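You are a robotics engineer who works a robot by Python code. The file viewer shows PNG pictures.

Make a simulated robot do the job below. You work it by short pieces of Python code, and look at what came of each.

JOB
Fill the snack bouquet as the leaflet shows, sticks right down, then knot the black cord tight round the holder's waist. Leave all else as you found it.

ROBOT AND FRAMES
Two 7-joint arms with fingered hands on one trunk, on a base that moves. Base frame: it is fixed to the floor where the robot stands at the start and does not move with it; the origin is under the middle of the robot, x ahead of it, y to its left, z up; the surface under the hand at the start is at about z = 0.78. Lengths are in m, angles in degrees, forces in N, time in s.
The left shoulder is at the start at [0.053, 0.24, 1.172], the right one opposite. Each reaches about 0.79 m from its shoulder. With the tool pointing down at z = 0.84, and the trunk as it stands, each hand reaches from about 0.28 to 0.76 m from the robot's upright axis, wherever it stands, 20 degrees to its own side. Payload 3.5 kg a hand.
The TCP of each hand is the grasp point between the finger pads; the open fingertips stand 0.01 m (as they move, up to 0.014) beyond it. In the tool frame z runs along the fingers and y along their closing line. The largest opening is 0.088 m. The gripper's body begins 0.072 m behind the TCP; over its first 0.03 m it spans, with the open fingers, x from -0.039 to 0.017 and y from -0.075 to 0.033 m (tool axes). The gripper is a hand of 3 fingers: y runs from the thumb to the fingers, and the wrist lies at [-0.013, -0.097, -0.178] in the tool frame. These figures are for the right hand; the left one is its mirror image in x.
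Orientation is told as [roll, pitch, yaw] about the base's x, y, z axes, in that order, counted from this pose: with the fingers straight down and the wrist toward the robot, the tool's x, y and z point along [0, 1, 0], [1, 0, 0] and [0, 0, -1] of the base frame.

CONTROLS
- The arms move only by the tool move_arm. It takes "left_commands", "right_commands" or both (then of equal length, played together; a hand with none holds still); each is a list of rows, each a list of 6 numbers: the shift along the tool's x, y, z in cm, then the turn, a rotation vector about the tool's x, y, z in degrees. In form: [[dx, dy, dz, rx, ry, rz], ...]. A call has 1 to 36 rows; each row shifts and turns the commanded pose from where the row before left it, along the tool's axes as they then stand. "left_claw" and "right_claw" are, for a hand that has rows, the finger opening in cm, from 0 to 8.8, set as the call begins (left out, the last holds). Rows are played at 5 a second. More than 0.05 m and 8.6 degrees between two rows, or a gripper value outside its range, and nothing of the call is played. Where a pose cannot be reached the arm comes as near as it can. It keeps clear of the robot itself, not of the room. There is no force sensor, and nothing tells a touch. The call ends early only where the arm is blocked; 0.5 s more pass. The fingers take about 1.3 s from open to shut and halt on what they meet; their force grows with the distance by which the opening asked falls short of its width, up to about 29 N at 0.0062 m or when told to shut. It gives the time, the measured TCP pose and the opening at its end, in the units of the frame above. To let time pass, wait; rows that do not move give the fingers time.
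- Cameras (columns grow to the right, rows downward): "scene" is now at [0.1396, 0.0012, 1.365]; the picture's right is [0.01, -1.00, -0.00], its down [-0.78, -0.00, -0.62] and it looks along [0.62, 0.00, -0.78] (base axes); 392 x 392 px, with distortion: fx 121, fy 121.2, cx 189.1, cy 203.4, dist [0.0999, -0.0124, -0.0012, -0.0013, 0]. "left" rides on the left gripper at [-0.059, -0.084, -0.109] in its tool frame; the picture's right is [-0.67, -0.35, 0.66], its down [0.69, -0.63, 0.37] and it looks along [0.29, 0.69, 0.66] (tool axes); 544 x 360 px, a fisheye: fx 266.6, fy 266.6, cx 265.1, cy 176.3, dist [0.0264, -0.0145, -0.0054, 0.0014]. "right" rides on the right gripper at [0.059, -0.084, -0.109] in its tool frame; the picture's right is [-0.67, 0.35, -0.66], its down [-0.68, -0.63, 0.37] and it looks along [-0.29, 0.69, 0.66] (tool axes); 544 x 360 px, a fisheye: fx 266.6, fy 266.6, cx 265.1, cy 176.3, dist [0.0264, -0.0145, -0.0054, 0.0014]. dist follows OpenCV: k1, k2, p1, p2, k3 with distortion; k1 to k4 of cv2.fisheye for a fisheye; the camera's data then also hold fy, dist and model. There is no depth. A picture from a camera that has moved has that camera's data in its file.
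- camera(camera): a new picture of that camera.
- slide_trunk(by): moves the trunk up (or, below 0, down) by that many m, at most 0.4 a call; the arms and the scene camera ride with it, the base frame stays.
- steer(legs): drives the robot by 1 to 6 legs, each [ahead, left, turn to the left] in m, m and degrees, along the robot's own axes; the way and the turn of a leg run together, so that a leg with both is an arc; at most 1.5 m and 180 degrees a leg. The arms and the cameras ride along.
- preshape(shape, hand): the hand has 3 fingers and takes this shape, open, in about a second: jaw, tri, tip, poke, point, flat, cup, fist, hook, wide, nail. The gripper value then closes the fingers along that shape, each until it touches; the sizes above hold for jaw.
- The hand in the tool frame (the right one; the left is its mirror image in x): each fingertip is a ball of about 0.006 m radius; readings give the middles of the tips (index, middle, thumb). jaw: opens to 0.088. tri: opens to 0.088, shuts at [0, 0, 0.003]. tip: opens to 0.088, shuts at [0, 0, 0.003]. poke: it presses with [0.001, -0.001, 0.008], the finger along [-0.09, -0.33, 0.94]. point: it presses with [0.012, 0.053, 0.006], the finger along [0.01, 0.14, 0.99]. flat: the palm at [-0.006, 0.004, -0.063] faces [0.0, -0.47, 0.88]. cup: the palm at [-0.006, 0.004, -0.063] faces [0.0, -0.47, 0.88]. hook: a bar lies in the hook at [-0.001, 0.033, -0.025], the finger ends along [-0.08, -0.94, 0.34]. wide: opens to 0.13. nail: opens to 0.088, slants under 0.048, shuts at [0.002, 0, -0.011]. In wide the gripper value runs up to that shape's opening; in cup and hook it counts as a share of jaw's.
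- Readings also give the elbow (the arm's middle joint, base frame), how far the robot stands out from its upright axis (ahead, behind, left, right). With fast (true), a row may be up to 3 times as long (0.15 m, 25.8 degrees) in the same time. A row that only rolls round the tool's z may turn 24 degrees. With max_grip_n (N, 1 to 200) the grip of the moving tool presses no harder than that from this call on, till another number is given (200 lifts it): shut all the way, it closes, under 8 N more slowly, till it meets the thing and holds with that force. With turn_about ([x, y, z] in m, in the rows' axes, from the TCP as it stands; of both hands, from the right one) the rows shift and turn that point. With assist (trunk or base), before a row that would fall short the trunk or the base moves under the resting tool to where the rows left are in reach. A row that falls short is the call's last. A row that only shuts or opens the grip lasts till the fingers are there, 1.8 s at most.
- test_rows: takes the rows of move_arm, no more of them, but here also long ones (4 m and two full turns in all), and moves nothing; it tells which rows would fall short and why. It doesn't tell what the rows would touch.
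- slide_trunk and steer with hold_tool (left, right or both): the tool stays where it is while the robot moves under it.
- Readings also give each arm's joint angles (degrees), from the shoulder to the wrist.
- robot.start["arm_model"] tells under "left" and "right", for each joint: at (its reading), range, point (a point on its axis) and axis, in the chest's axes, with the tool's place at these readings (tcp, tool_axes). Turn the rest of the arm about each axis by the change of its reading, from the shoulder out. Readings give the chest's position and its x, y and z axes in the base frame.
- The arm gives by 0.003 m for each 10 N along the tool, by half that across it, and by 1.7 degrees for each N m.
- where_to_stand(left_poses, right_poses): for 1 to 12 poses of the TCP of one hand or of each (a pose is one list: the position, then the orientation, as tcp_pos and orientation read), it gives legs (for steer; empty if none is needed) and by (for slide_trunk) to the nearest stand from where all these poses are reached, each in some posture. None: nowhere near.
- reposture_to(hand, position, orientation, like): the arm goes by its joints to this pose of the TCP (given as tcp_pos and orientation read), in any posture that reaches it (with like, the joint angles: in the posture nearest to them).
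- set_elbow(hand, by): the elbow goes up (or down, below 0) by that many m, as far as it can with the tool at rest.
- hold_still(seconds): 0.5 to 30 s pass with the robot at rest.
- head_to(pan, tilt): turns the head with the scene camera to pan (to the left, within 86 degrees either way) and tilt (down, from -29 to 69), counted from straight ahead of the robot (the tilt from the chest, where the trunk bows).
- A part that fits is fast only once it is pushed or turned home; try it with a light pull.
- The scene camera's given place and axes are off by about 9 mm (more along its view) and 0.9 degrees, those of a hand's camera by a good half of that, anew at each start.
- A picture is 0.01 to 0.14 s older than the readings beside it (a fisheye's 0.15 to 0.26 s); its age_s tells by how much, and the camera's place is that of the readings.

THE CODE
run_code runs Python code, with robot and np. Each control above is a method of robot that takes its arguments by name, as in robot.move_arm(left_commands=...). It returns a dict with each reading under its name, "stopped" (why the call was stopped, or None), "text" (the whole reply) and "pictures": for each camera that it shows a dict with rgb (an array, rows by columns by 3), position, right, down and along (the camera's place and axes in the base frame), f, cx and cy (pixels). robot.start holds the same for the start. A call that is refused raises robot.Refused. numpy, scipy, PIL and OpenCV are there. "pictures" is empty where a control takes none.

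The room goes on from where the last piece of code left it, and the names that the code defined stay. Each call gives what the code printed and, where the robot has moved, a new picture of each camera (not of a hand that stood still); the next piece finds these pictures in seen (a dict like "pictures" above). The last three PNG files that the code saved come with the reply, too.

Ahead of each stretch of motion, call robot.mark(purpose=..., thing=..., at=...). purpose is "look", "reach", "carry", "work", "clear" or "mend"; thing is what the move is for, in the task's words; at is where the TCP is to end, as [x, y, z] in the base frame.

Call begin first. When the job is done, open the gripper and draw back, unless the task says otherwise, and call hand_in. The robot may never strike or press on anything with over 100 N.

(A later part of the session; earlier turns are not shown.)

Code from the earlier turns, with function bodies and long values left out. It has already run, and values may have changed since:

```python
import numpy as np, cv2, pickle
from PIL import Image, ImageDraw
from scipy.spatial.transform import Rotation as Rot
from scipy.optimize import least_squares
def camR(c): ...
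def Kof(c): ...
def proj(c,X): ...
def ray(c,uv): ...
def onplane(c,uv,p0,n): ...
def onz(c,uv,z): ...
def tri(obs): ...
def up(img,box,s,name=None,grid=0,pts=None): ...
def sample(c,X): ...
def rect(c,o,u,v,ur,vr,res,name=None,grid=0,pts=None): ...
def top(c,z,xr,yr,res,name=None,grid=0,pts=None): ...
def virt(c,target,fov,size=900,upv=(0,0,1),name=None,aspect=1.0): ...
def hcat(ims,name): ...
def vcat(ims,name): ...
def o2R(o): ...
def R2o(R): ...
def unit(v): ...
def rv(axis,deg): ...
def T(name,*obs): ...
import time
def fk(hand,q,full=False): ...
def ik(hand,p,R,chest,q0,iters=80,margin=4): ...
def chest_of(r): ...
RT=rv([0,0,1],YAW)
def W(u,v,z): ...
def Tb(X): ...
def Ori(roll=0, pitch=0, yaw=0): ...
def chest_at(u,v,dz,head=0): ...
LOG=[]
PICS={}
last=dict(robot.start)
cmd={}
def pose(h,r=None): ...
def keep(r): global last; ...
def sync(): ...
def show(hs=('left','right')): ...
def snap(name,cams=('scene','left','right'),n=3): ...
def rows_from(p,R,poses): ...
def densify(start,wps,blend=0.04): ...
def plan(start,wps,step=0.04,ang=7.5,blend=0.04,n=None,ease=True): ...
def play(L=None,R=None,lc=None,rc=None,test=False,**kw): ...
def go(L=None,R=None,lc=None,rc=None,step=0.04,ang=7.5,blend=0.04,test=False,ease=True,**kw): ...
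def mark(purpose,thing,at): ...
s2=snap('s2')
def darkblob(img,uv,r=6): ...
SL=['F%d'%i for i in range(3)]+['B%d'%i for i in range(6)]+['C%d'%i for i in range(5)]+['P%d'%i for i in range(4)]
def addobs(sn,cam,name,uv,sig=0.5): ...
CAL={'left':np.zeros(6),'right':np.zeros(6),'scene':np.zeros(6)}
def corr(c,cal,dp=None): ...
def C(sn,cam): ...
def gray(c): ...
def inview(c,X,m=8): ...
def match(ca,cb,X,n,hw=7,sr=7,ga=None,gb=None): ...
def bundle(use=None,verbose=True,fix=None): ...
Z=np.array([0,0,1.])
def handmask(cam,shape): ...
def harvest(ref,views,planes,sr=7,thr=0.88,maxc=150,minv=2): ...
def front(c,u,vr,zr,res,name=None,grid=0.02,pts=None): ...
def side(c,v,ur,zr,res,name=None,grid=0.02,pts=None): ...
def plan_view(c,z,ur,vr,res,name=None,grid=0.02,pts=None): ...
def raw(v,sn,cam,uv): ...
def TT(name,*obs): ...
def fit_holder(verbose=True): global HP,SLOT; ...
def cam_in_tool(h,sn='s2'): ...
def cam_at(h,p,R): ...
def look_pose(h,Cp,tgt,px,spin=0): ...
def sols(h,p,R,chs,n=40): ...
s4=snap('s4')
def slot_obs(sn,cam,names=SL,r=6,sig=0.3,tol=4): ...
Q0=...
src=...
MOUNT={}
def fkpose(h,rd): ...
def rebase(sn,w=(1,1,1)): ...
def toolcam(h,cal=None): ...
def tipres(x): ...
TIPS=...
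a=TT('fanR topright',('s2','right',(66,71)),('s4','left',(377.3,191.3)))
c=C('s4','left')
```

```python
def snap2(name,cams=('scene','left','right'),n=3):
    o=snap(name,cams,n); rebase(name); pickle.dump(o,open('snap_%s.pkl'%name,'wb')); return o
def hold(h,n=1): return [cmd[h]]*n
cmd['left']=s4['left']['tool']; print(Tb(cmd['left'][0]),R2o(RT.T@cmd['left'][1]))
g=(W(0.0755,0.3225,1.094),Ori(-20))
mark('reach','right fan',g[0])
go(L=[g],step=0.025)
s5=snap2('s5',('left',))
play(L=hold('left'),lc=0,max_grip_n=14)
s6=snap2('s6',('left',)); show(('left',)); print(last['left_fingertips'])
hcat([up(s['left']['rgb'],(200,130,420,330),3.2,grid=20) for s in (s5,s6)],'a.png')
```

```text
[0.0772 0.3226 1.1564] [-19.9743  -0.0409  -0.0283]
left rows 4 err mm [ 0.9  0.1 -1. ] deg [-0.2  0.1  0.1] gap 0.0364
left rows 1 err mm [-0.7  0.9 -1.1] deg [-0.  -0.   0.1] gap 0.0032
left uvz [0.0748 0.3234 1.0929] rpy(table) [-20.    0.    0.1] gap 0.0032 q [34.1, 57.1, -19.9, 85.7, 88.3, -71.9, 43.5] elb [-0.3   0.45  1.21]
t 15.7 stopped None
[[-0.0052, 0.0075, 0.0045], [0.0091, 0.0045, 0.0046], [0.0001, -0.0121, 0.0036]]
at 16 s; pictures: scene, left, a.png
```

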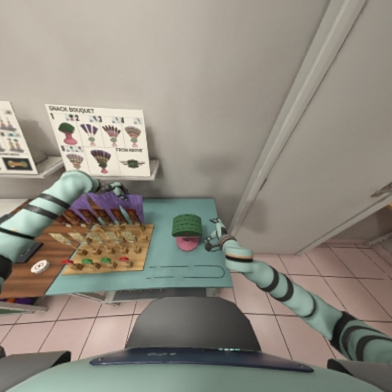

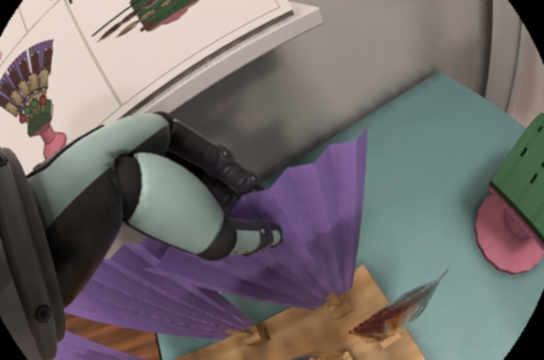

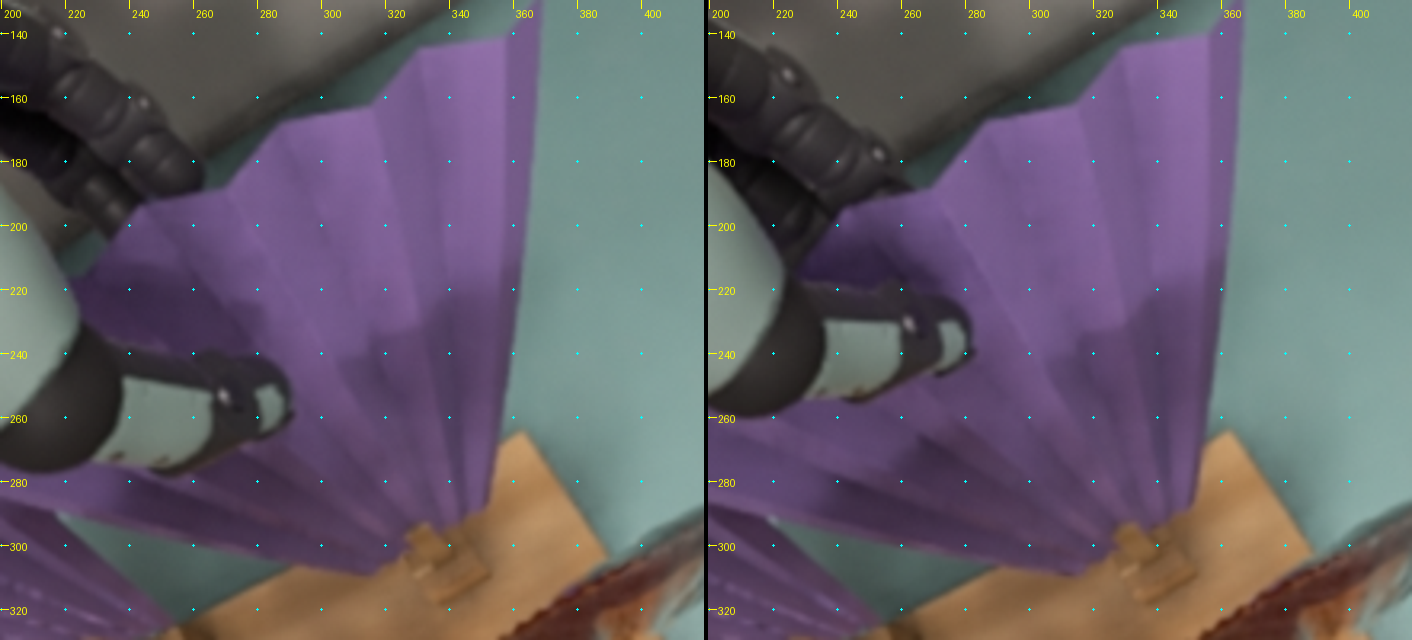

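```python
e,Rs,a=SLOT['F2']
mark('carry','right fan',e-Rs[:,2]*0.275)
p,R=cmd['left']
go(L=[(p+Z*0.06,R)],step=0.015)
s7=snap2('s7'); show(('left',)); print(last['left_fingertips'])
hcat([up(s['left']['rgb'],(200,130,420,330),3.2,grid=20) for s in (s6,s7)],'a.png')
hcat([up(s7['left']['rgb'],(305,275,365,335),10,grid=10),up(s7['right']['rgb'],(0,100,60,250),5,grid=10)],'b.png')
```

```text
left rows 6 err mm [0.1 0.6 0.6] deg [-0.1 -0.2 -0. ] gap 0.0028
left uvz [0.0756 0.3231 1.1546] rpy(table) [-20.1  -0.2   0. ] gap 0.0028 q [39.5, 61.5, -19.8, 87.8, 94.5, -78.4, 48.9] elb [-0.29  0.46  1.24]
t 17.3 stopped None
[[-0.003, 0.0049, 0.0031], [0.01, 0.0039, 0.0029], [-0.0002, -0.0087, 0.0014]]
at 17 s; pictures: scene, left, a.png, b.png
```

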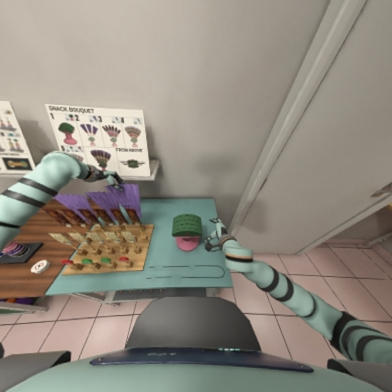

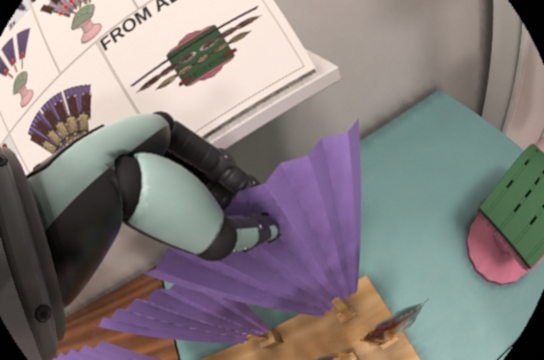

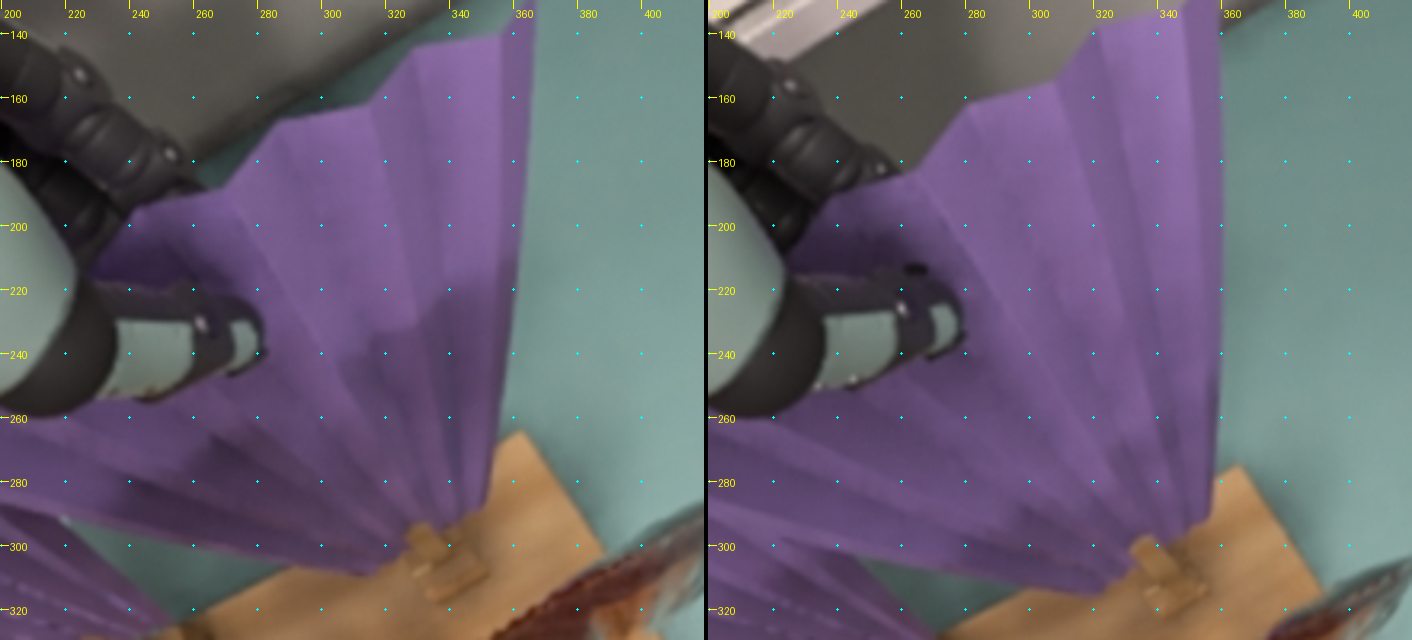

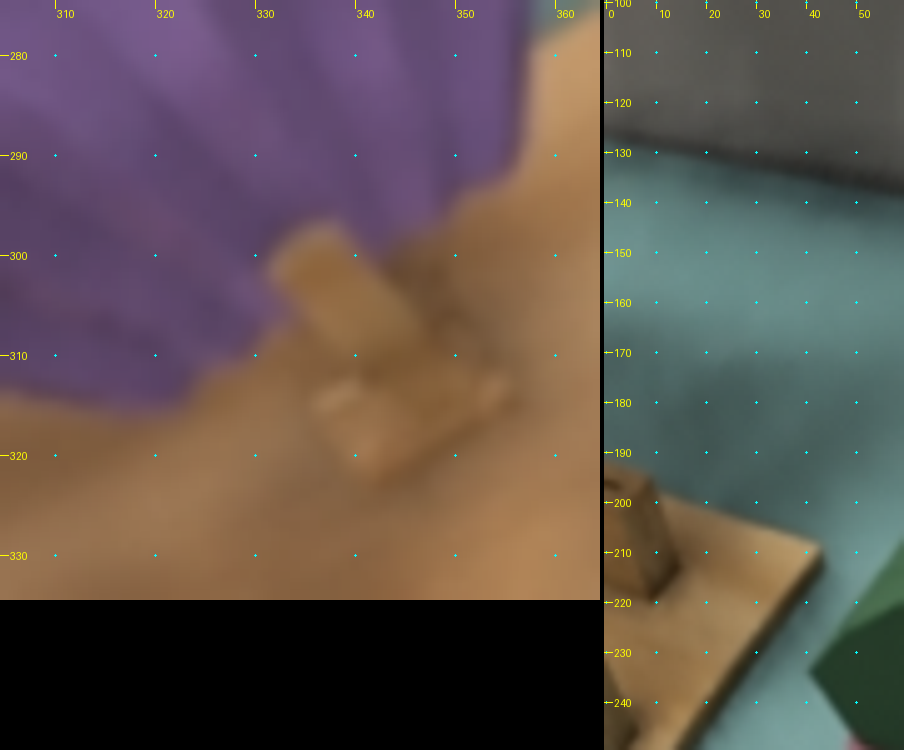

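```python
lib6=r'''
IT={}
def set_item(tool,tip,Ri):
    p,R=tool; IT['t']=R.T@(tip-p); IT['R']=R.T@Ri
def tool_for(tip,Ri):
    R=Ri@IT['R'].T; return tip-R@IT['t'],R
def item_at(tool): return tool[0]+tool[1]@IT['t'],tool[1]@IT['R']
def over(n,h,du=0,dv=0):
    e,Rs,a=SLOT[n]; return tool_for(e-Rs[:,2]*h+Rs[:,1]*du+Rs[:,0]*dv,Rs)
def tippath(ps): print(np.array([np.r_[Tb(item_at(t)[0]),Tb(t[0])] for t in ps]).round(3))
'''
open('lib6.py','w').write(lib6); exec(lib6)
set_item(s6['left']['tool'],W(0.0735,0.322,0.787),Ori(0))
c=C('s7','left'); print('pred tip px',proj(c,item_at(c['tool'])[0]))
tc=toolcam('left'); d=ray(tc,(344.5,309.5)); o=tc['position']
ts=np.linspace(0.2,0.6,4001); X=o+d*ts[:,None]; k=np.argmin(abs(np.linalg.norm(X,axis=1)-np.linalg.norm(IT['t']))); print(IT['t'],X[k])
Rc=Rot.align_vectors([X[k]],[IT['t']])[0].as_matrix(); IT['t']=X[k]; IT['R']=Rc@IT['R']; print(np.degrees(Rot.from_matrix(Rc).as_rotvec()))
wps=[tool_for(W(0.07,0.21,1.0),Ori(3)),tool_for(W(0.05,0.07,1.04),Ori(14)),over('F2',0.025)]
ps=plan(cmd['left'],wps,step=0.035,blend=0.06); tippath(ps); play(L=ps,test=True)
```

```text
pred tip px [341.1013 307.2686]
[ 0.104  -0.002   0.2883] [ 0.1012 -0.0079  0.2892]
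[ 1.0392 -0.5343 -0.3784]
[[ 0.068  0.31   0.859  0.075  0.313  1.166]
 [ 0.068  0.295  0.881  0.075  0.294  1.188]
 [ 0.069  0.276  0.907  0.074  0.272  1.214]
 [ 0.069  0.258  0.933  0.073  0.251  1.24 ]
 [ 0.069  0.239  0.959  0.073  0.229  1.265]
 [ 0.069  0.219  0.982  0.071  0.204  1.288]
 [ 0.067  0.196  0.999  0.069  0.174  1.305]
 [ 0.065  0.173  1.009  0.066  0.142  1.314]
 [ 0.061  0.15   1.016  0.063  0.109  1.32 ]
 [ 0.058  0.126  1.023  0.06   0.076  1.325]
 [ 0.055  0.102  1.029  0.056  0.042  1.33 ]
 [ 0.052  0.079  1.033  0.053  0.009  1.331]
 [ 0.05   0.055  1.031  0.051 -0.025  1.327]
 [ 0.048  0.033  1.025  0.05  -0.057  1.318]
 [ 0.047  0.011  1.017  0.049 -0.089  1.307]
 [ 0.045 -0.011  1.009  0.048 -0.121  1.295]
 [ 0.044 -0.03   1.003  0.047 -0.148  1.285]
 [ 0.044 -0.04   0.999  0.047 -0.163  1.28 ]]
TEST 18 every row is in reach
left fingertips at the last pose, as now bent (base frame): [[0.726, -0.444, 1.278], [0.723, -0.43, 1.279], [0.711, -0.441, 1.279]]
at 17 s; pictures: scene
```

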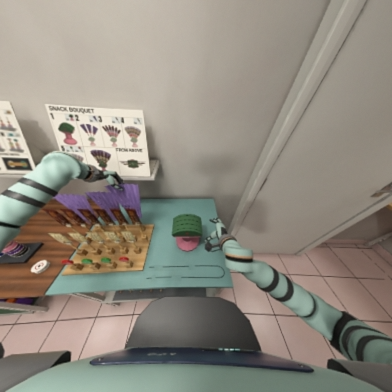

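```python
play(L=ps)
s8=snap2('s8'); show(); print(last['left_fingertips'])
def views(sn,n,name='a.png',hw=(28,45),extra=True):
    ims=[]
    for h,w in zip(('left','right'),hw):
        c=C(sn,h); e=SLOT[n][0]; tip=item_at(PICS[sn]['left']['tool'])[0]; uv=proj(c,(e+tip)/2).round().astype(int)
        x0=int(np.clip(uv[0]-w,0,544-2*w)); y0=int(np.clip(uv[1]-w,0,360-2*w))
        ims.append(up(c['rgb'],(x0,y0,x0+2*w,y0+2*w),720/(2*w),grid=10,pts=[proj(c,e),proj(c,tip)] if extra else None))
    hcat(ims,name)
views('s8','F2')
```

```text
left rows 18 err mm [1.7 1.  2.6] deg [ 0.07 -0.01 -0.03] gap 0.0026
left uvz [ 0.0487 -0.1615  1.2829] rpy(table) [ 4.3 -1.1  0.4] gap 0.0026 q [104.9, 1.4, -60.4, 49.0, 89.6, -110.9, 100.4] elb [-0.18  0.09  1.4 ]
right uvz [-0.0861 -0.0928  1.043 ] rpy(table) [ 34.  -15.8 -19.9] gap 0.0875 q [12.6, 31.3, -46.3, 130.9, 8.8, -85.2, 114.1] elb [-0.39 -0.39  1.07]
t 22.1 stopped None
[[-0.0052, 0.0048, 0.0038], [0.007, 0.0044, 0.0035], [0.0009, -0.0099, 0.0018]]
at 22 s; pictures: scene, left, a.png
```

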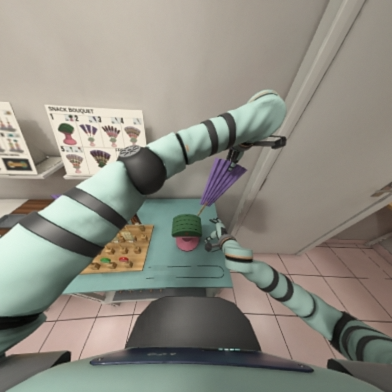

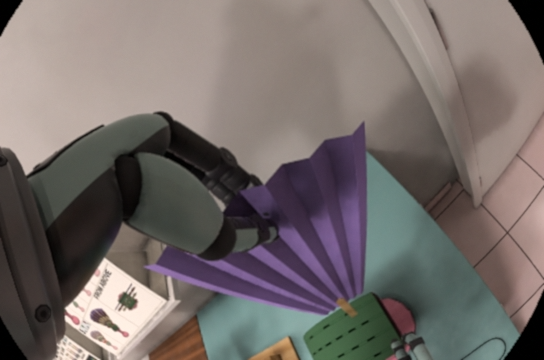

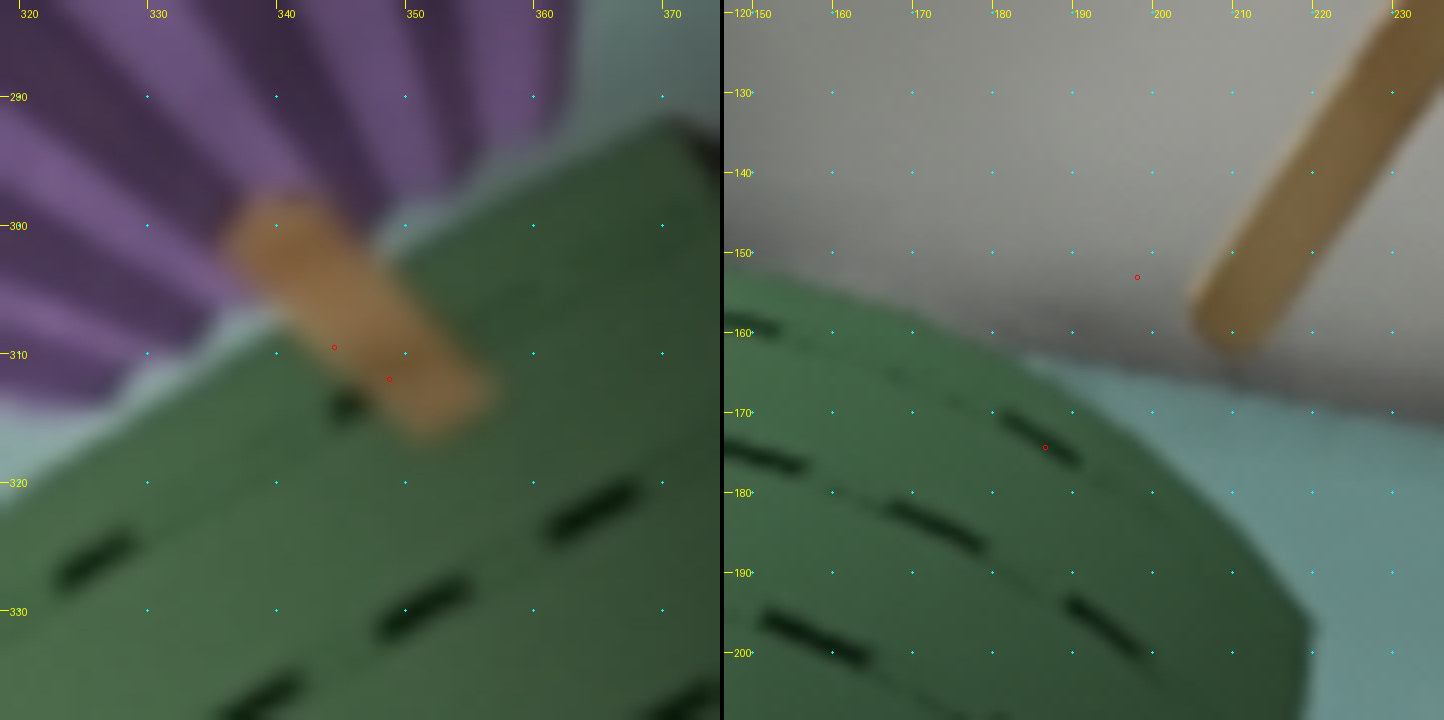

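```python
lib7=r'''
from scipy.spatial import ConvexHull
from scipy.special import ndtr
DONE=[]; STK=dict(w=0.0098,t=0.002,ch=0.002)
def stickmask(c,tip,Ri,px,L=0.08,st=None,grow=0):
    st=st or STK; w=st['w']/2; t=st['t']/2; ch=st['ch']
    loc=np.array([(s*a,y,-z) for s in(-1,1) for y in(-t,t) for a,z in((w-ch,0),(w-0.3*ch,0.3*ch),(w,ch),(w,L))])
    uv=proj(c,tip+loc@Ri.T); eq=ConvexHull(uv).equations
    return -(px@eq[:,:2].T+eq[:,2]).max(1)+grow
def register(sn,h,skip=(),tol=4.0,verbose=True):
    """turn the camera a little so that the free slots fall where they are seen"""
    c=corr(PICS[sn][h],CAL[h]); names=[n for n in SL if n not in DONE and n not in skip]; X=[];UV=[]
    for n in names:
        e,Rs,a=SLOT[n]
        if not inview(c,e,13) or unit(c['position']-e)@(-Rs[:,2])<0.3: continue
        uv=proj(c,e); b=darkblob(c['rgb'],uv,8 if h=='right' else 6)
        if b is None or b[1]<0.35 or np.linalg.norm(b[0]-uv)>tol: continue
        X.append(e); UV.append(b[0])
    if not X:
        if verbose: print('  reg',h,'no slots')
        return c
    X=np.array(X); UV=np.array(UV); d0=np.median(UV-proj(c,X),0)
    ok=np.linalg.norm(UV-proj(c,X)-d0,axis=1)<1.3
    if ok.sum()>0: X=X[ok]; UV=UV[ok]
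    sg=np.r_[[np.radians(0.3)]*3,[0.0012]*3]
    s=least_squares(lambda x:np.r_[((proj(corr(c,x),X)-UV)/0.35).ravel(),x/sg],np.zeros(6),loss='soft_l1',x_scale=sg)
    c2=corr(c,s.x)
    if verbose: print('  reg',h,len(X),'shift px',d0.round(1),'rms',np.sqrt(((proj(c2,X)-UV)**2).mean()).round(2))
    return c2
def pinch(sn):
    c=PICS[sn]['left']; t=np.array(c['tips']); p,R=c['tool']
    return p+R@np.array([IT.get('px',0),((t[0,1]+t[1,1])/2+t[2,1])/2,IT.get('pz',0)])
def frame_from(tip,top,Rref):
    z=unit(tip-top); y=unit(np.cross(z,Rref[:,0])); return np.stack([np.cross(y,z),y,z],1)
def RB(img): f=img.astype(float); return f[...,0]-f[...,2]
def fit_tip(sn,n,guess=None,bg=None,name='a.png',free=False,cams=None,search=0.016,show_=True,reach=(0.03,0.014)):
    cs=cams or {h:register(sn,h,skip=(n,)) for h in('left','right')}
    tool=PICS[sn]['left']['tool']; t0,R0_=item_at(tool); top=pinch(sn)
    if guess is not None: t0=guess
    A={h:RB(cs[h]['rgb']) for h in cs}; B={'left':np.full(A['left'].shape,6.),'right':RB(PICS[bg]['right']['rgb']) if bg else np.full(A['right'].shape,6.)}
    A['left']=np.maximum(A['left'],0)
    def setup(t):
        Ri=frame_from(t,top,R0_); D={}
        for h,L in zip(('left','right'),reach):
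            c=cs[h]; uv=proj(c,t); yy,xx=np.mgrid[-30:31,-30:31]; px=np.stack([xx.ravel()+int(uv[0]),yy.ravel()+int(uv[1])],1)
            px=px[(px[:,0]>=0)&(px[:,0]<544)&(px[:,1]>=0)&(px[:,1]<360)]
            px=px[stickmask(c,t,Ri,px,L=L)>-3.2]; D[h]=(px,A[h][px[:,1],px[:,0]],B[h][px[:,1],px[:,0]])
        return D
    def res(t,D,st=None,sig=(1.0,0.95)):
        Ri=frame_from(t,top,R0_); out=[]
        for h,s in zip(('left','right'),sig):
            px,a,b=D[h]; al=ndtr(stickmask(cs[h],t,Ri,px,st=st)/s); base=b*(1-al)
            As=np.clip(al@(a-base)/(al@al+1e-6),30,90); out.append((a-base-As*al)/As)
        return out
    if search:
        # coarse: best tip pixel in each picture on its own
        obs=[]
        for h in cs:
            c=cs[h]; Ri=frame_from(t0,top,R0_); uv=proj(c,t0); r=int(search*c['f']/np.linalg.norm(t0-c['position']))+1; k=16
            yy,xx=np.mgrid[-k:k+1,-k:k+1]; px=np.stack([xx.ravel(),yy.ravel()],1)+uv
            al=ndtr(stickmask(c,t0,Ri,px)).reshape(xx.shape); near=(stickmask(c,t0,Ri,px,L=reach[h=='right'])>-3.5).reshape(xx.shape)
            img=np.clip((A[h]-(np.minimum(B[h],12) if h=='right' else B[h]))/42,0,1)
            if h=='right': img=img*np.clip((np.abs(cs[h]['rgb'].astype(float)-PICS[bg]['right']['rgb']).sum(2)-6)/20,0,1) if bg else img
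            w=cv2.getRectSubPix(img.astype(np.float32),(2*(k+r)+1,)*2,(float(uv[0]),float(uv[1])))
            m=cv2.matchTemplate(w,al.astype(np.float32),cv2.TM_SQDIFF,mask=near.astype(np.float32)); j,i=np.unravel_index(np.argmin(m),m.shape)
            obs.append((c,uv+[i-r,j-r]))
        t0,e=tri(obs)
    t=t0
    for it in range(2):
        D=setup(t); s=least_squares(lambda x:np.concatenate(res(t+x/1000,D)),np.zeros(3),diff_step=None,loss='soft_l1',f_scale=0.2); t=t+s.x/1000
    if free:
        D=setup(t); s=least_squares(lambda x:np.concatenate(res(t+x[:3]/1000,D,dict(w=x[3]/1000,t=0.002,ch=x[4]/1000),x[5:7])),[0,0,0,9.8,2,1,1],loss='soft_l1',f_scale=0.2); print('free',s.x)
    Ri=frame_from(t,top,R0_); e,Rs,a=SLOT[n]; d=(t-e)@Rs*1000; rot=np.degrees(Rot.from_matrix(Rs.T@Ri).as_rotvec())
    print('  tip: left %.1f  back %.1f  above %.1f mm | rot'%(d[0],d[1],-d[2]),rot.round(1),'| len %.1f'%(1000*np.linalg.norm(t-top)),'rms',[np.sqrt((r**2).mean()).round(2) for r in res(t,setup(t))])
    if show_:
        ims=[]
        for h,w in zip(('left','right'),(20,32)):
            c=cs[h]; uv=proj(c,(e+t)/2).round().astype(int); x0=int(np.clip(uv[0]-w,0,544-2*w)); y0=int(np.clip(uv[1]-w,0,360-2*w)); S=440/(2*w)
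            im=up(c['rgb'],(x0,y0,x0+2*w,y0+2*w),S); dr=ImageDraw.Draw(im)
            def poly(X,col): dr.line([tuple(q) for q in (proj(c,X)-[x0-.5,y0-.5])*S],fill=col)
            w2=STK['w']/2; ch=STK['ch']
            poly(t+np.array([(-w2,0,-.02),(-w2,0,-ch),(-w2+ch,0,0),(w2-ch,0,0),(w2,0,-ch),(w2,0,-.02)])@Ri.T,(255,0,0))
            poly(e+np.array([(-.006,-.002,0),(.006,-.002,0),(.006,.002,0),(-.006,.002,0),(-.006,-.002,0)])@Rs.T,(0,255,255))
            ims.append(im)
        IT['im']=hcat(ims,name)
    IT['cs']=cs
    return t,Ri
'''
open('lib7.py','w').write(lib7); exec(lib7)
print(slot_obs('s8','left',[n for n in SL if n!='F2'])); 
for sn in('s5','s7'): slot_obs(sn,'left')
RES=bundle(verbose=1); fit_holder()
t,Ri=fit_tip('s8','F2',bg='s4',free=True)
c=s8['left']; up(c['rgb'],(130,100,400,340),4,'b.png',grid=20)
```

```text
[('F0', array([-1.3,  0.9])), ('F1', array([-1.3,  0.9])), ('B2', array([-1.3,  1. ])), ('B3', array([-1.3,  1. ])), ('B4', array([-1.1,  0.9])), ('B5', array([-0.8,  0.8])), ('C3', array([-1.2,  1.1])), ('C4', array([-0.8,  0.9]))]
left rot [-0.01  0.17 -0.13] mm [5.3 5.2 1.1] +- [0.08 0.11 0.07] [0.5 0.5 1.1]
right rot [-0.12  0.28  0.56] mm [-6.   5.2  6.3] +- [0.11 0.08 0.09] [0.6 0.7 1.1]
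scene rot [0. 0. 0.] mm [0. 0. 0.] +- [0.6 0.6 0.6] [6. 6. 6.]
cost 634.3 tips [ 0.4 -0.6 -0.8  0.7 -1.  -0.  -0.  -1.9 -1.8  1.4 -1.8  0.5]
holder [ 0.0001  0.0117  0.8808  0.9028  0.1053  0.028  23.7828 12.8553 14.8366 18.8128] rms 0.23
  reg left 8 shift px [-0.7  0.4] rms 0.12
  reg right 14 shift px [-0.8 -0.8] rms 0.16
free [ 0.0955  0.1619 -0.4622 10.0217  3.953   1.1345  1.3764]
  tip: left -8.2  back -13.7  above 33.8 mm | rot [ 2.8 -2.1 -0.1] | len 300.2 rms [np.float64(0.05), np.float64(0.07)]
at 22 s; pictures: a.png, b.png
```

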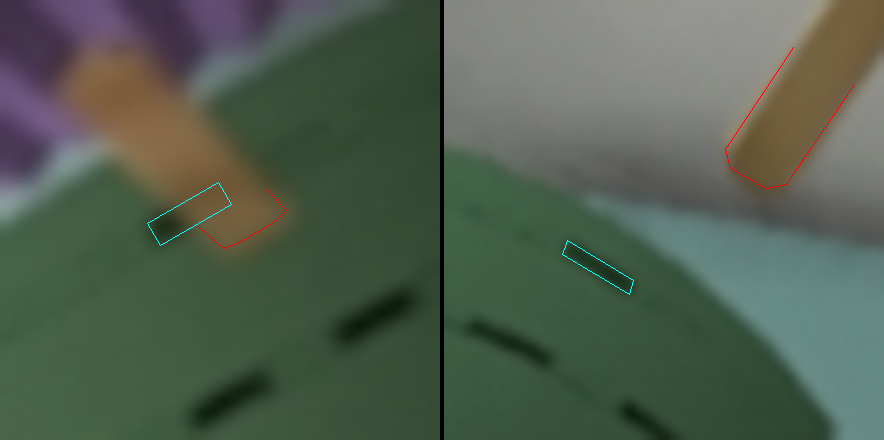

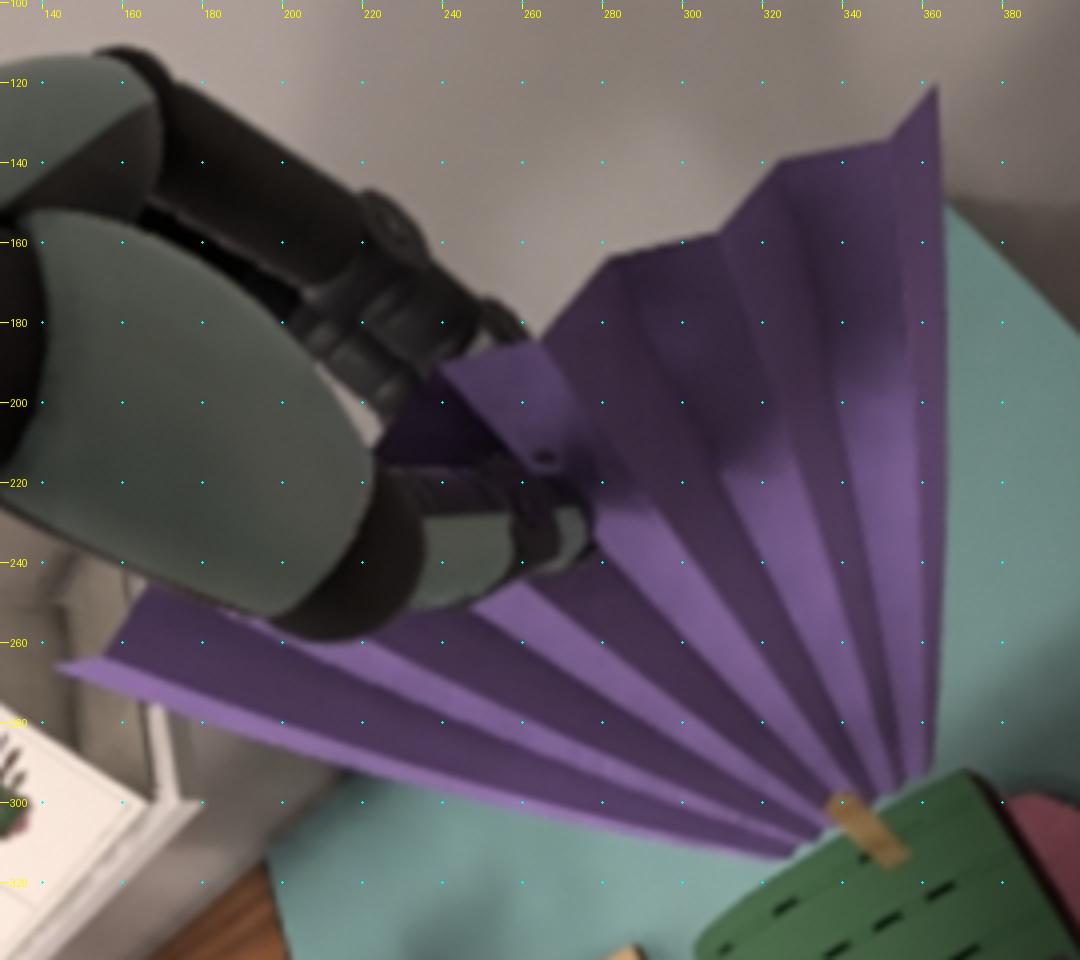

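```python
STK.update(ch=0.0035,w=0.010)
def from_corners(sn,t,uvl,uvr,width,c=None):
    """item frame from the tip and the two top corners (same distance from the tip, known width)"""
    c=c or corr(PICS[sn]['left'],CAL['left']); o=c['position']; dl=ray(c,uvl); dr=ray(c,uvr); top=pinch(sn); r0=np.linalg.norm(top-o)
    s=least_squares(lambda x:[np.linalg.norm(o+dl*x[0]-t)-np.linalg.norm(o+dr*x[1]-t),np.linalg.norm(dl*x[0]-dr*x[1])-width],[r0,r0])
    a=o+dl*s.x[0]; b=o+dr*s.x[1]; m=(a+b)/2; z=unit(t-m); x=unit(a-b); Ri=np.stack([x,np.cross(z,x),z],1)
    print('  corners: len %.1f'%(np.linalg.norm(t-m)*1000),'pinch in item',((top-m)@Ri*1000).round(1)); return Ri
t,Ri=fit_tip('s8','F2',bg='s4',show_=False)
Rc=from_corners('s8',t,(142.5,266),(363.7,120),0.150,IT['cs']['left']); print(np.degrees(Rot.from_matrix(SLOT['F2'][1].T@Rc).as_rotvec()))
```

```text
reg left 8 shift px [-0.7  0.4] rms 0.12
  reg right 14 shift px [-0.8 -0.8] rms 0.16
  tip: left -8.2  back -13.7  above 33.4 mm | rot [ 2.8 -2.1 -0.1] | len 300.7 rms [np.float64(0.05), np.float64(0.05)]
  corners: len 315.8 pinch in item [ 1.  -4.3 15.1]
[ 3.6405 -1.8988 -1.0792]
at 22 s; pictures: none, as the robot has not moved
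```

```python
def adopt(sn,t,Ri):
    tool=PICS[sn]['left']['tool']; set_item(tool,t,Ri); cmd['left']=tool
Ri=frame_from(t,pinch('s8'),Rc); adopt('s8',t,Ri)
go(L=[over('F2',0.018),over('F2',0.005)],step=0.012,ang=2,blend=0.005)
s9=snap2('s9',('left','right')); print(last['left_fingertips'])
t,Ri=fit_tip('s9','F2',bg='s4',search=0.006)
```

```text
left rows 5 err mm [-1.3 -0.6 -3.8] deg [-0.11  0.19  0.06] gap 0.0027
[[-0.0052, 0.0048, 0.0038], [0.007, 0.0044, 0.0035], [-0.0001, -0.0087, 0.0019]]
  reg left 6 shift px [0.9 0.8] rms 0.08
  reg right 14 shift px [-0.7 -0.7] rms 0.2
  tip: left 0.6  back -3.2  above 4.1 mm | rot [ 0.5  0.3 -0.1] | len 298.6 rms [np.float64(0.06), np.float64(0.08)]
at 23 s; pictures: scene, left, a.png
```

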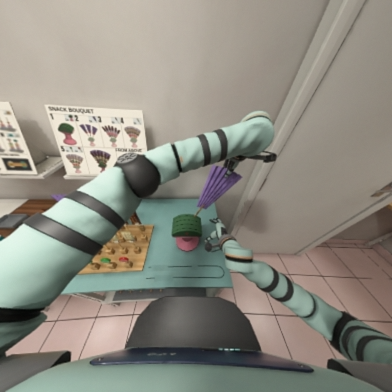

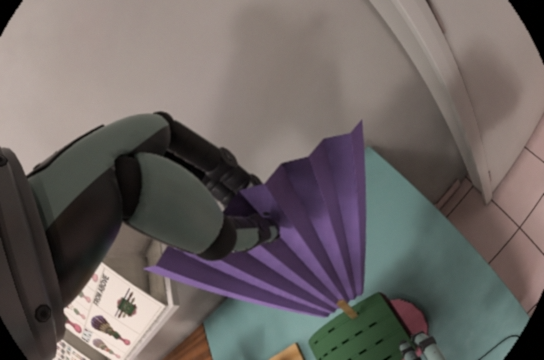

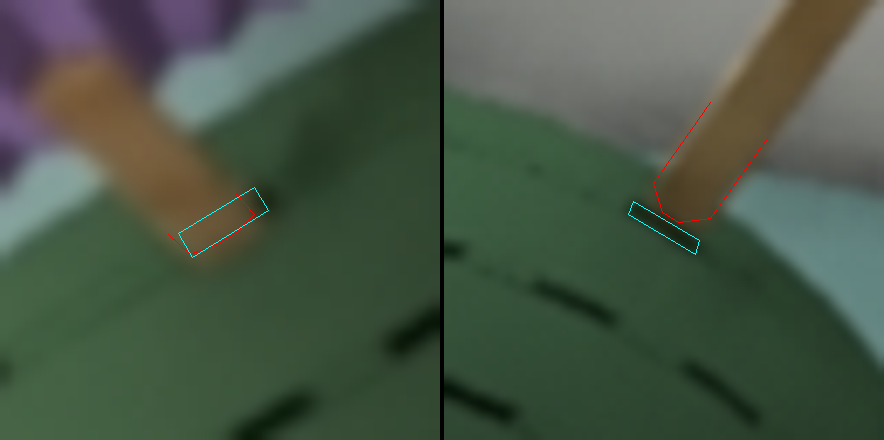

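```python
def chan(c,box,S):
    f=c['rgb'].astype(float); ims=[]
    for a in (f[...,0],f[...,1],f[...,2],f[...,0]-f[...,2]):
        x0,y0,x1,y1=box; s=a[y0:y1,x0:x1]; s=(s-s.min())/(s.max()-s.min())*255
        im=Image.fromarray(s.astype(np.uint8)).resize(((x1-x0)*S,(y1-y0)*S),Image.NEAREST).convert('RGB'); dr=ImageDraw.Draw(im)
        w2=.005;ch=.0035
        for y in(-.001,.001):
            X=t+np.array([(-w2,y,-.02),(-w2,y,-ch),(-w2+.3*ch,y,-.3*ch),(-w2+ch,y,0),(w2-ch,y,0),(w2-.3*ch,y,-.3*ch),(w2,y,-ch),(w2,y,-.02)])@Ri.T
            dr.line([tuple(q) for q in (proj(c,X)-[x0-.5,y0-.5])*S],fill=(255,0,0))
        ims.append(im)
    return hcat(ims,None)
vcat([chan(IT['cs']['right'],(176,150,206,180),11),chan(IT['cs']['left'],(333,294,363,324),11)],'a.png')
```

```text
at 23 s; pictures: a.png
```

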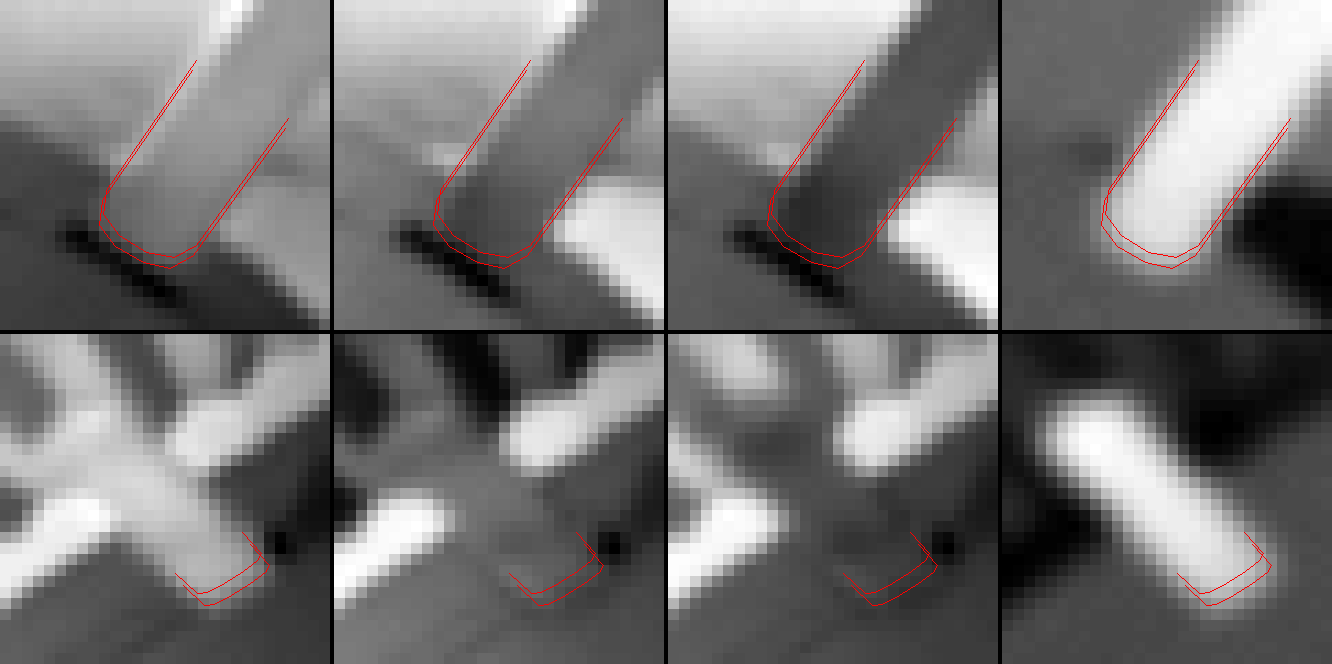

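```python
def nudge(n,t,h,du=0,dv=0,**kw):
    """shift only: bring the tip t to h above the slot"""
    e,Rs,a=SLOT[n]; d=e-Rs[:,2]*h+Rs[:,1]*du+Rs[:,0]*dv-t; p,R=cmd['left']; ax=Rs[:,2]*(d@Rs[:,2])
    return [(p+d-ax*0.8,R),(p+d,R)]
adopt('s9',t,Ri)
play(L=nudge('F2',t,0.001))
s10=snap2('s10',('left','right')); print(last['left_fingertips'])
t,Ri=fit_tip('s10','F2',bg='s4',search=0.004)
```

```text
left rows 2 err mm [ 0.5 -0.6  1.2] deg [ 0.02  0.02 -0.08] gap 0.0023
[[-0.0051, 0.0049, 0.0033], [0.0082, 0.0039, 0.0029], [-0.0001, -0.0079, 0.0019]]
  reg left 6 shift px [ 0.2 -0.5] rms 0.08
  reg right 14 shift px [-0.6 -0.6] rms 0.2
  tip: left -0.5  back -2.4  above 1.4 mm | rot [ 1.1  0.3 -0. ] | len 298.9 rms [np.float64(0.07), np.float64(0.09)]
at 24 s; pictures: scene, left, a.png
```

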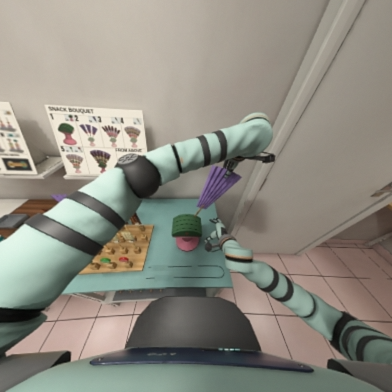

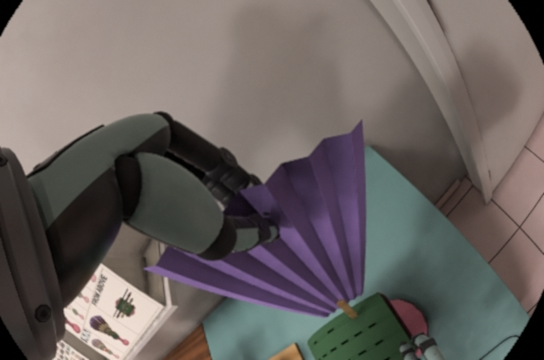

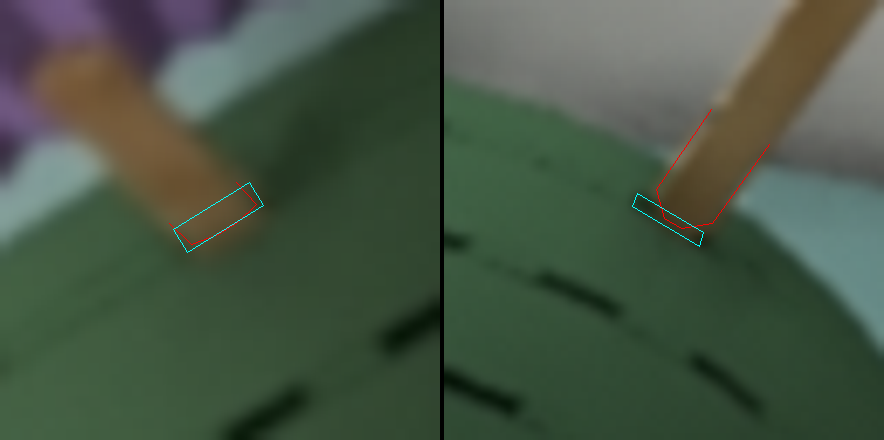

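```python
p,R=cmd['left']; ax=SLOT['F2'][1][:,2]
play(L=[(p-ax*0.002,R)])
s11=snap2('s11',('left','right')); print(last['left_fingertips'])
t,Ri=fit_tip('s11','F2',bg='s4',search=0.004)
for sn in ('s8','s9','s10','s11'):
    tt,_=fit_tip(sn,'F2',bg='s4',search=0.016,show_=False); c=IT['cs']['left']; print(sn,'tip px',proj(c,tt).round(2),'in cam',((tt-c['position'])@camR(c)*1000).round(1),'tool',Tb(PICS[sn]['left']['tool'][0]),R2o(RT.T@PICS[sn]['left']['tool'][1]).round(2))
```

```text
left rows 1 err mm [0.2 0.5 0.7] deg [ 0.02  0.02 -0.08] gap 0.0023
[[-0.0048, 0.0064, 0.0028], [0.0082, 0.0039, 0.0029], [-0.0007, -0.0082, 0.0023]]
  reg left 6 shift px [-1.4  0.2] rms 0.08
  reg right 14 shift px [-0.6 -0.6] rms 0.2
  tip: left 3.4  back -7.4  above 2.5 mm | rot [ 2.3  0.8 -0. ] | len 300.1 rms [np.float64(0.07), np.float64(0.08)]
  reg left 8 shift px [-0.7  0.4] rms 0.12
  reg right 14 shift px [-0.8 -0.8] rms 0.16
  tip: left -8.2  back -13.6  above 33.4 mm | rot [ 2.8 -2.1 -1.1] | len 300.7 rms [np.float64(0.05), np.float64(0.05)]
s8 tip px [353.96 314.54] in cam [130.8 203.5 344.8] tool [ 0.0486 -0.1619  1.2835] [ 4.39 -1.1   0.46]
  reg left 6 shift px [0.9 0.8] rms 0.08
  reg right 14 shift px [-0.7 -0.7] rms 0.2
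  tip: left 0.6  back -3.2  above 4.1 mm | rot [ 0.5  0.3 -0.1] | len 298.6 rms [np.float64(0.06), np.float64(0.08)]
s9 tip px [354.09 316.21] in cam [130.3 204.8 342. ] tool [ 0.0464 -0.1534  1.2538] [ 6.38 -3.02 -1.62]
  reg left 6 shift px [ 0.2 -0.5] rms 0.08
  reg right 14 shift px [-0.6 -0.6] rms 0.2
  tip: left -0.5  back -2.4  above 1.4 mm | rot [ 1.1  0.3 -0. ] | len 298.9 rms [np.float64(0.07), np.float64(0.09)]
s10 tip px [354.26 316.28] in cam [130.4 204.7 341.7] tool [ 0.0498 -0.153   1.2511] [ 6.35 -2.99 -1.62]
  reg left 6 shift px [-1.4  0.2] rms 0.08
  reg right 14 shift px [-0.6 -0.6] rms 0.2
  tip: left 3.4  back -7.4  above 2.5 mm | rot [ 2.3  0.8 -0. ] | len 300.1 rms [np.float64(0.07), np.float64(0.08)]
s11 tip px [353.22 321.32] in cam [128.5 211.5 338.4] tool [ 0.0508 -0.1526  1.2536] [ 6.33 -2.99 -1.6 ]
at 25 s; pictures: scene, a.png
```

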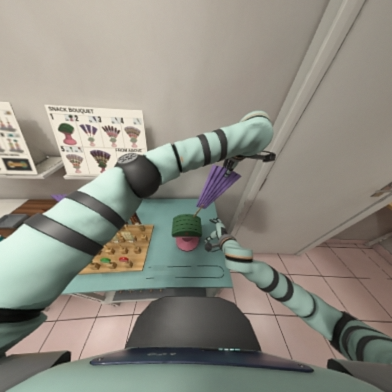

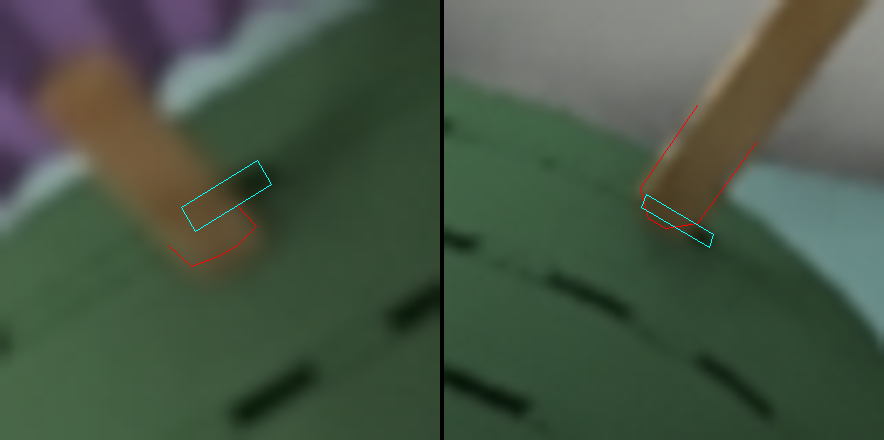

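```python
def stickc(img,uv,r=16):
    a=RB(img); x,y=int(uv[0]),int(uv[1]); s=np.clip(a[y-r:y+r,x-r:x+r]-25,0,None); yy,xx=np.mgrid[-r:r,-r:r]
    return np.array([x+(s*xx).sum()/s.sum(),y+(s*yy).sum()/s.sum()])
for sn in ('s8','s9','s10','s11'): print(sn,PICS[sn]['read']['t'],stickc(PICS[sn]['left']['rgb'],(346,310)).round(2))
for i in range(10):
    r=robot.camera(camera='left'); print(r['t'],r['pictures']['left']['age_s'],stickc(r['pictures']['left']['rgb'],(346,310)).round(2),r['left_fingertips'],r['left_finger_gap']); time.sleep(0.15)
print(LOG[-1])
```

```text
s8 22.1 [345.83 306.62]
s9 23.5 [346.22 308.23]
s10 24.1 [346.17 308.24]
s11 25.2 [345.21 312.65]
Traceback (most recent call last):
  File "code37", line 7, in <module>
    r=robot.camera(camera='left'); print(r['t'],r['pictures']['left']['age_s'],stickc(r['pictures']['left']['rgb'],(346,310)).round(2),r['left_fingertips'],r['left_finger_gap']); time.sleep(0.15)
                                         ~^^^^^
KeyError: 't'
at 25 s; pictures: none, as the robot has not moved
```

```python
for i in range(10):
    r=robot.camera(camera='left'); print(r['pictures']['left']['age_s'],stickc(r['pictures']['left']['rgb'],(346,310)).round(2),r['pictures']['left']['position']); time.sleep(0.15)
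print(r.keys(),r['text']); print(LOG[-1])
```

```text
0.187 [345.1  312.58] [ 0.64   -0.5087  1.3511]
0.187 [345.17 312.64] [ 0.64   -0.5087  1.3511]
0.187 [345.21 312.69] [ 0.64   -0.5087  1.3511]
0.187 [345.15 312.63] [ 0.64   -0.5087  1.3511]
0.187 [345.08 312.55] [ 0.64   -0.5087  1.3511]
0.187 [345.2  312.67] [ 0.64   -0.5087  1.3511]
0.187 [345.2  312.68] [ 0.64   -0.5087  1.3511]
0.187 [345.19 312.62] [ 0.64   -0.5087  1.3511]
0.187 [345.13 312.61] [ 0.64   -0.5087  1.3511]
0.187 [345.28 312.72] [ 0.64   -0.5087  1.3511]
dict_keys(['stopped', 'text', 'taken', 'pictures']) taken
t: 25.2
left_tcp_pos: [0.7215, -0.4314, 1.2532]
left_orientation: [6.4, -3.0, 4.7]
left_finger_gap: 0.0023
left_shape: jaw
left_fingertips: [[-0.0048, 0.0064, 0.0028], [0.0082, 0.0039, 0.0029], [-0.0007, -0.0082, 0.0023]]
left_joint angles: [100.7, 3.5, -63.1, 55.9, 85.9, -109.6, 101.4]
left_elbow: [0.4784, -0.1998, 1.3831]
right_tcp_pos: [0.5798, -0.3867, 1.0431]
right_orientation: [34.0, -15.9, -13.5]
right_finger_gap: 0.0875
right_shape: jaw
right_fingertips: [[0.0052, 0.0491, 0.0026], [-0.0086, 0.0494, 0.003], [0.0005, -0.0499, 0.0008]]
right_joint angles: [12.5, 31.3, -46.3, 130.9, 8.8, -85.1, 114.1]
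right_elbow: [0.3138, -0.7152, 1.0694]
left joints allow a turn about the tool's z of: [90.0, -20.0]
trunk travel left (down, up): [-0.4, 0.054]
robot x, y, heading: [0.1785, -0.353, 6.0]
stands out: [0.57, 0.232, 0.31, 0.45]
chest position: [0.1545, -0.3553, 1.328]
chest axes: [[0.9944, 0.1055, -0.0108], [-0.1055, 0.9944, 0.0012], [0.0108, -0.0001, 0.9999]]
head pan, tilt: [0.4, 45.0]
at 25 s; pictures: none, as the robot has not moved
```

```python
t,Ri=fit_tip('s11','F2',bg='s4',search=0.016,show_=False); adopt('s11',t,Ri)
go(L=[over('F2',0.004)],step=0.004,ang=1)
s12=snap2('s12',('left','right')); print(last['left_fingertips'],last['t'])
t,Ri=fit_tip('s12','F2',bg='s4',search=0.008); print(stickc(s12['left']['rgb'],(346,310)).round(2))
```

```text
reg left 6 shift px [-1.4  0.2] rms 0.08
  reg right 14 shift px [-0.6 -0.6] rms 0.2
  tip: left 3.4  back -7.4  above 2.5 mm | rot [ 2.3  0.8 -0. ] | len 300.1 rms [np.float64(0.07), np.float64(0.08)]
left rows 4 err mm [-1.6  0.2  0.2] deg [ 0.05 -0.01 -0.48] gap 0.0023
[[-0.0048, 0.0064, 0.0028], [0.0082, 0.0039, 0.0029], [-0.0007, -0.0082, 0.0023]] 26.2
  reg left 3 shift px [-1.8  0. ] rms 0.1
  reg right 14 shift px [-0.5 -0.6] rms 0.15
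  tip: left 1.4  back -0.8  above 3.0 mm | rot [-0.   0.2  0.3] | len 301.3 rms [np.float64(0.07), np.float64(0.08)]
[345.13 312.77]
at 26 s; pictures: scene, left, a.png
```

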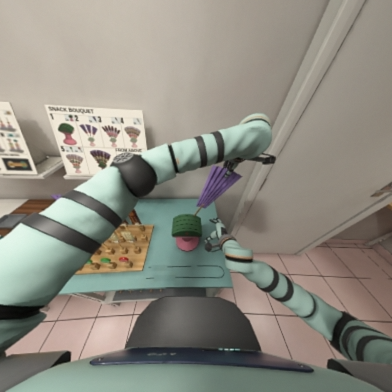

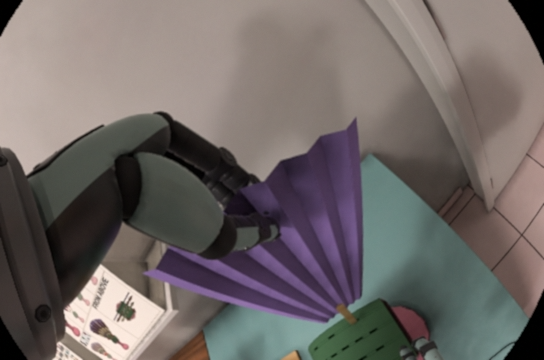

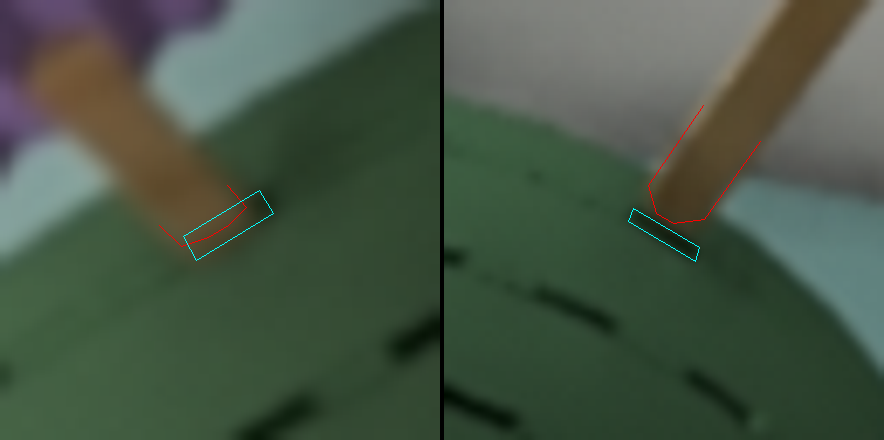

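```python
adopt('s12',t,Ri); e,Rs,a=SLOT['F2']; ax=Rs[:,2]
p,R=cmd['left']; d=e-ax*0.003-t
play(L=[(p+d,R),(p+d+ax*0.001,R),(p+d+ax*0.004,R),(p+d+ax*0.008,R)])
s13=snap2('s13',('left','right')); print(last['left_fingertips'],last['t']); print(stickc(s13['left']['rgb'],(346,310)).round(2))
hcat([up(s['right']['rgb'],(165,135,225,195),7) for s in (s12,s13)]+[up(s13['left']['rgb'],(325,295,375,345),8.4)],'a.png')
```

```text
left rows 4 err mm [ 0.2 -0.6 -0.5] deg [-0.13  0.13 -0.12] gap 0.0023
[[-0.0048, 0.0064, 0.0028], [0.0082, 0.0039, 0.0029], [-0.0007, -0.0082, 0.0023]] 27.5
[345.69 312.64]
at 27 s; pictures: scene, left, a.png
```

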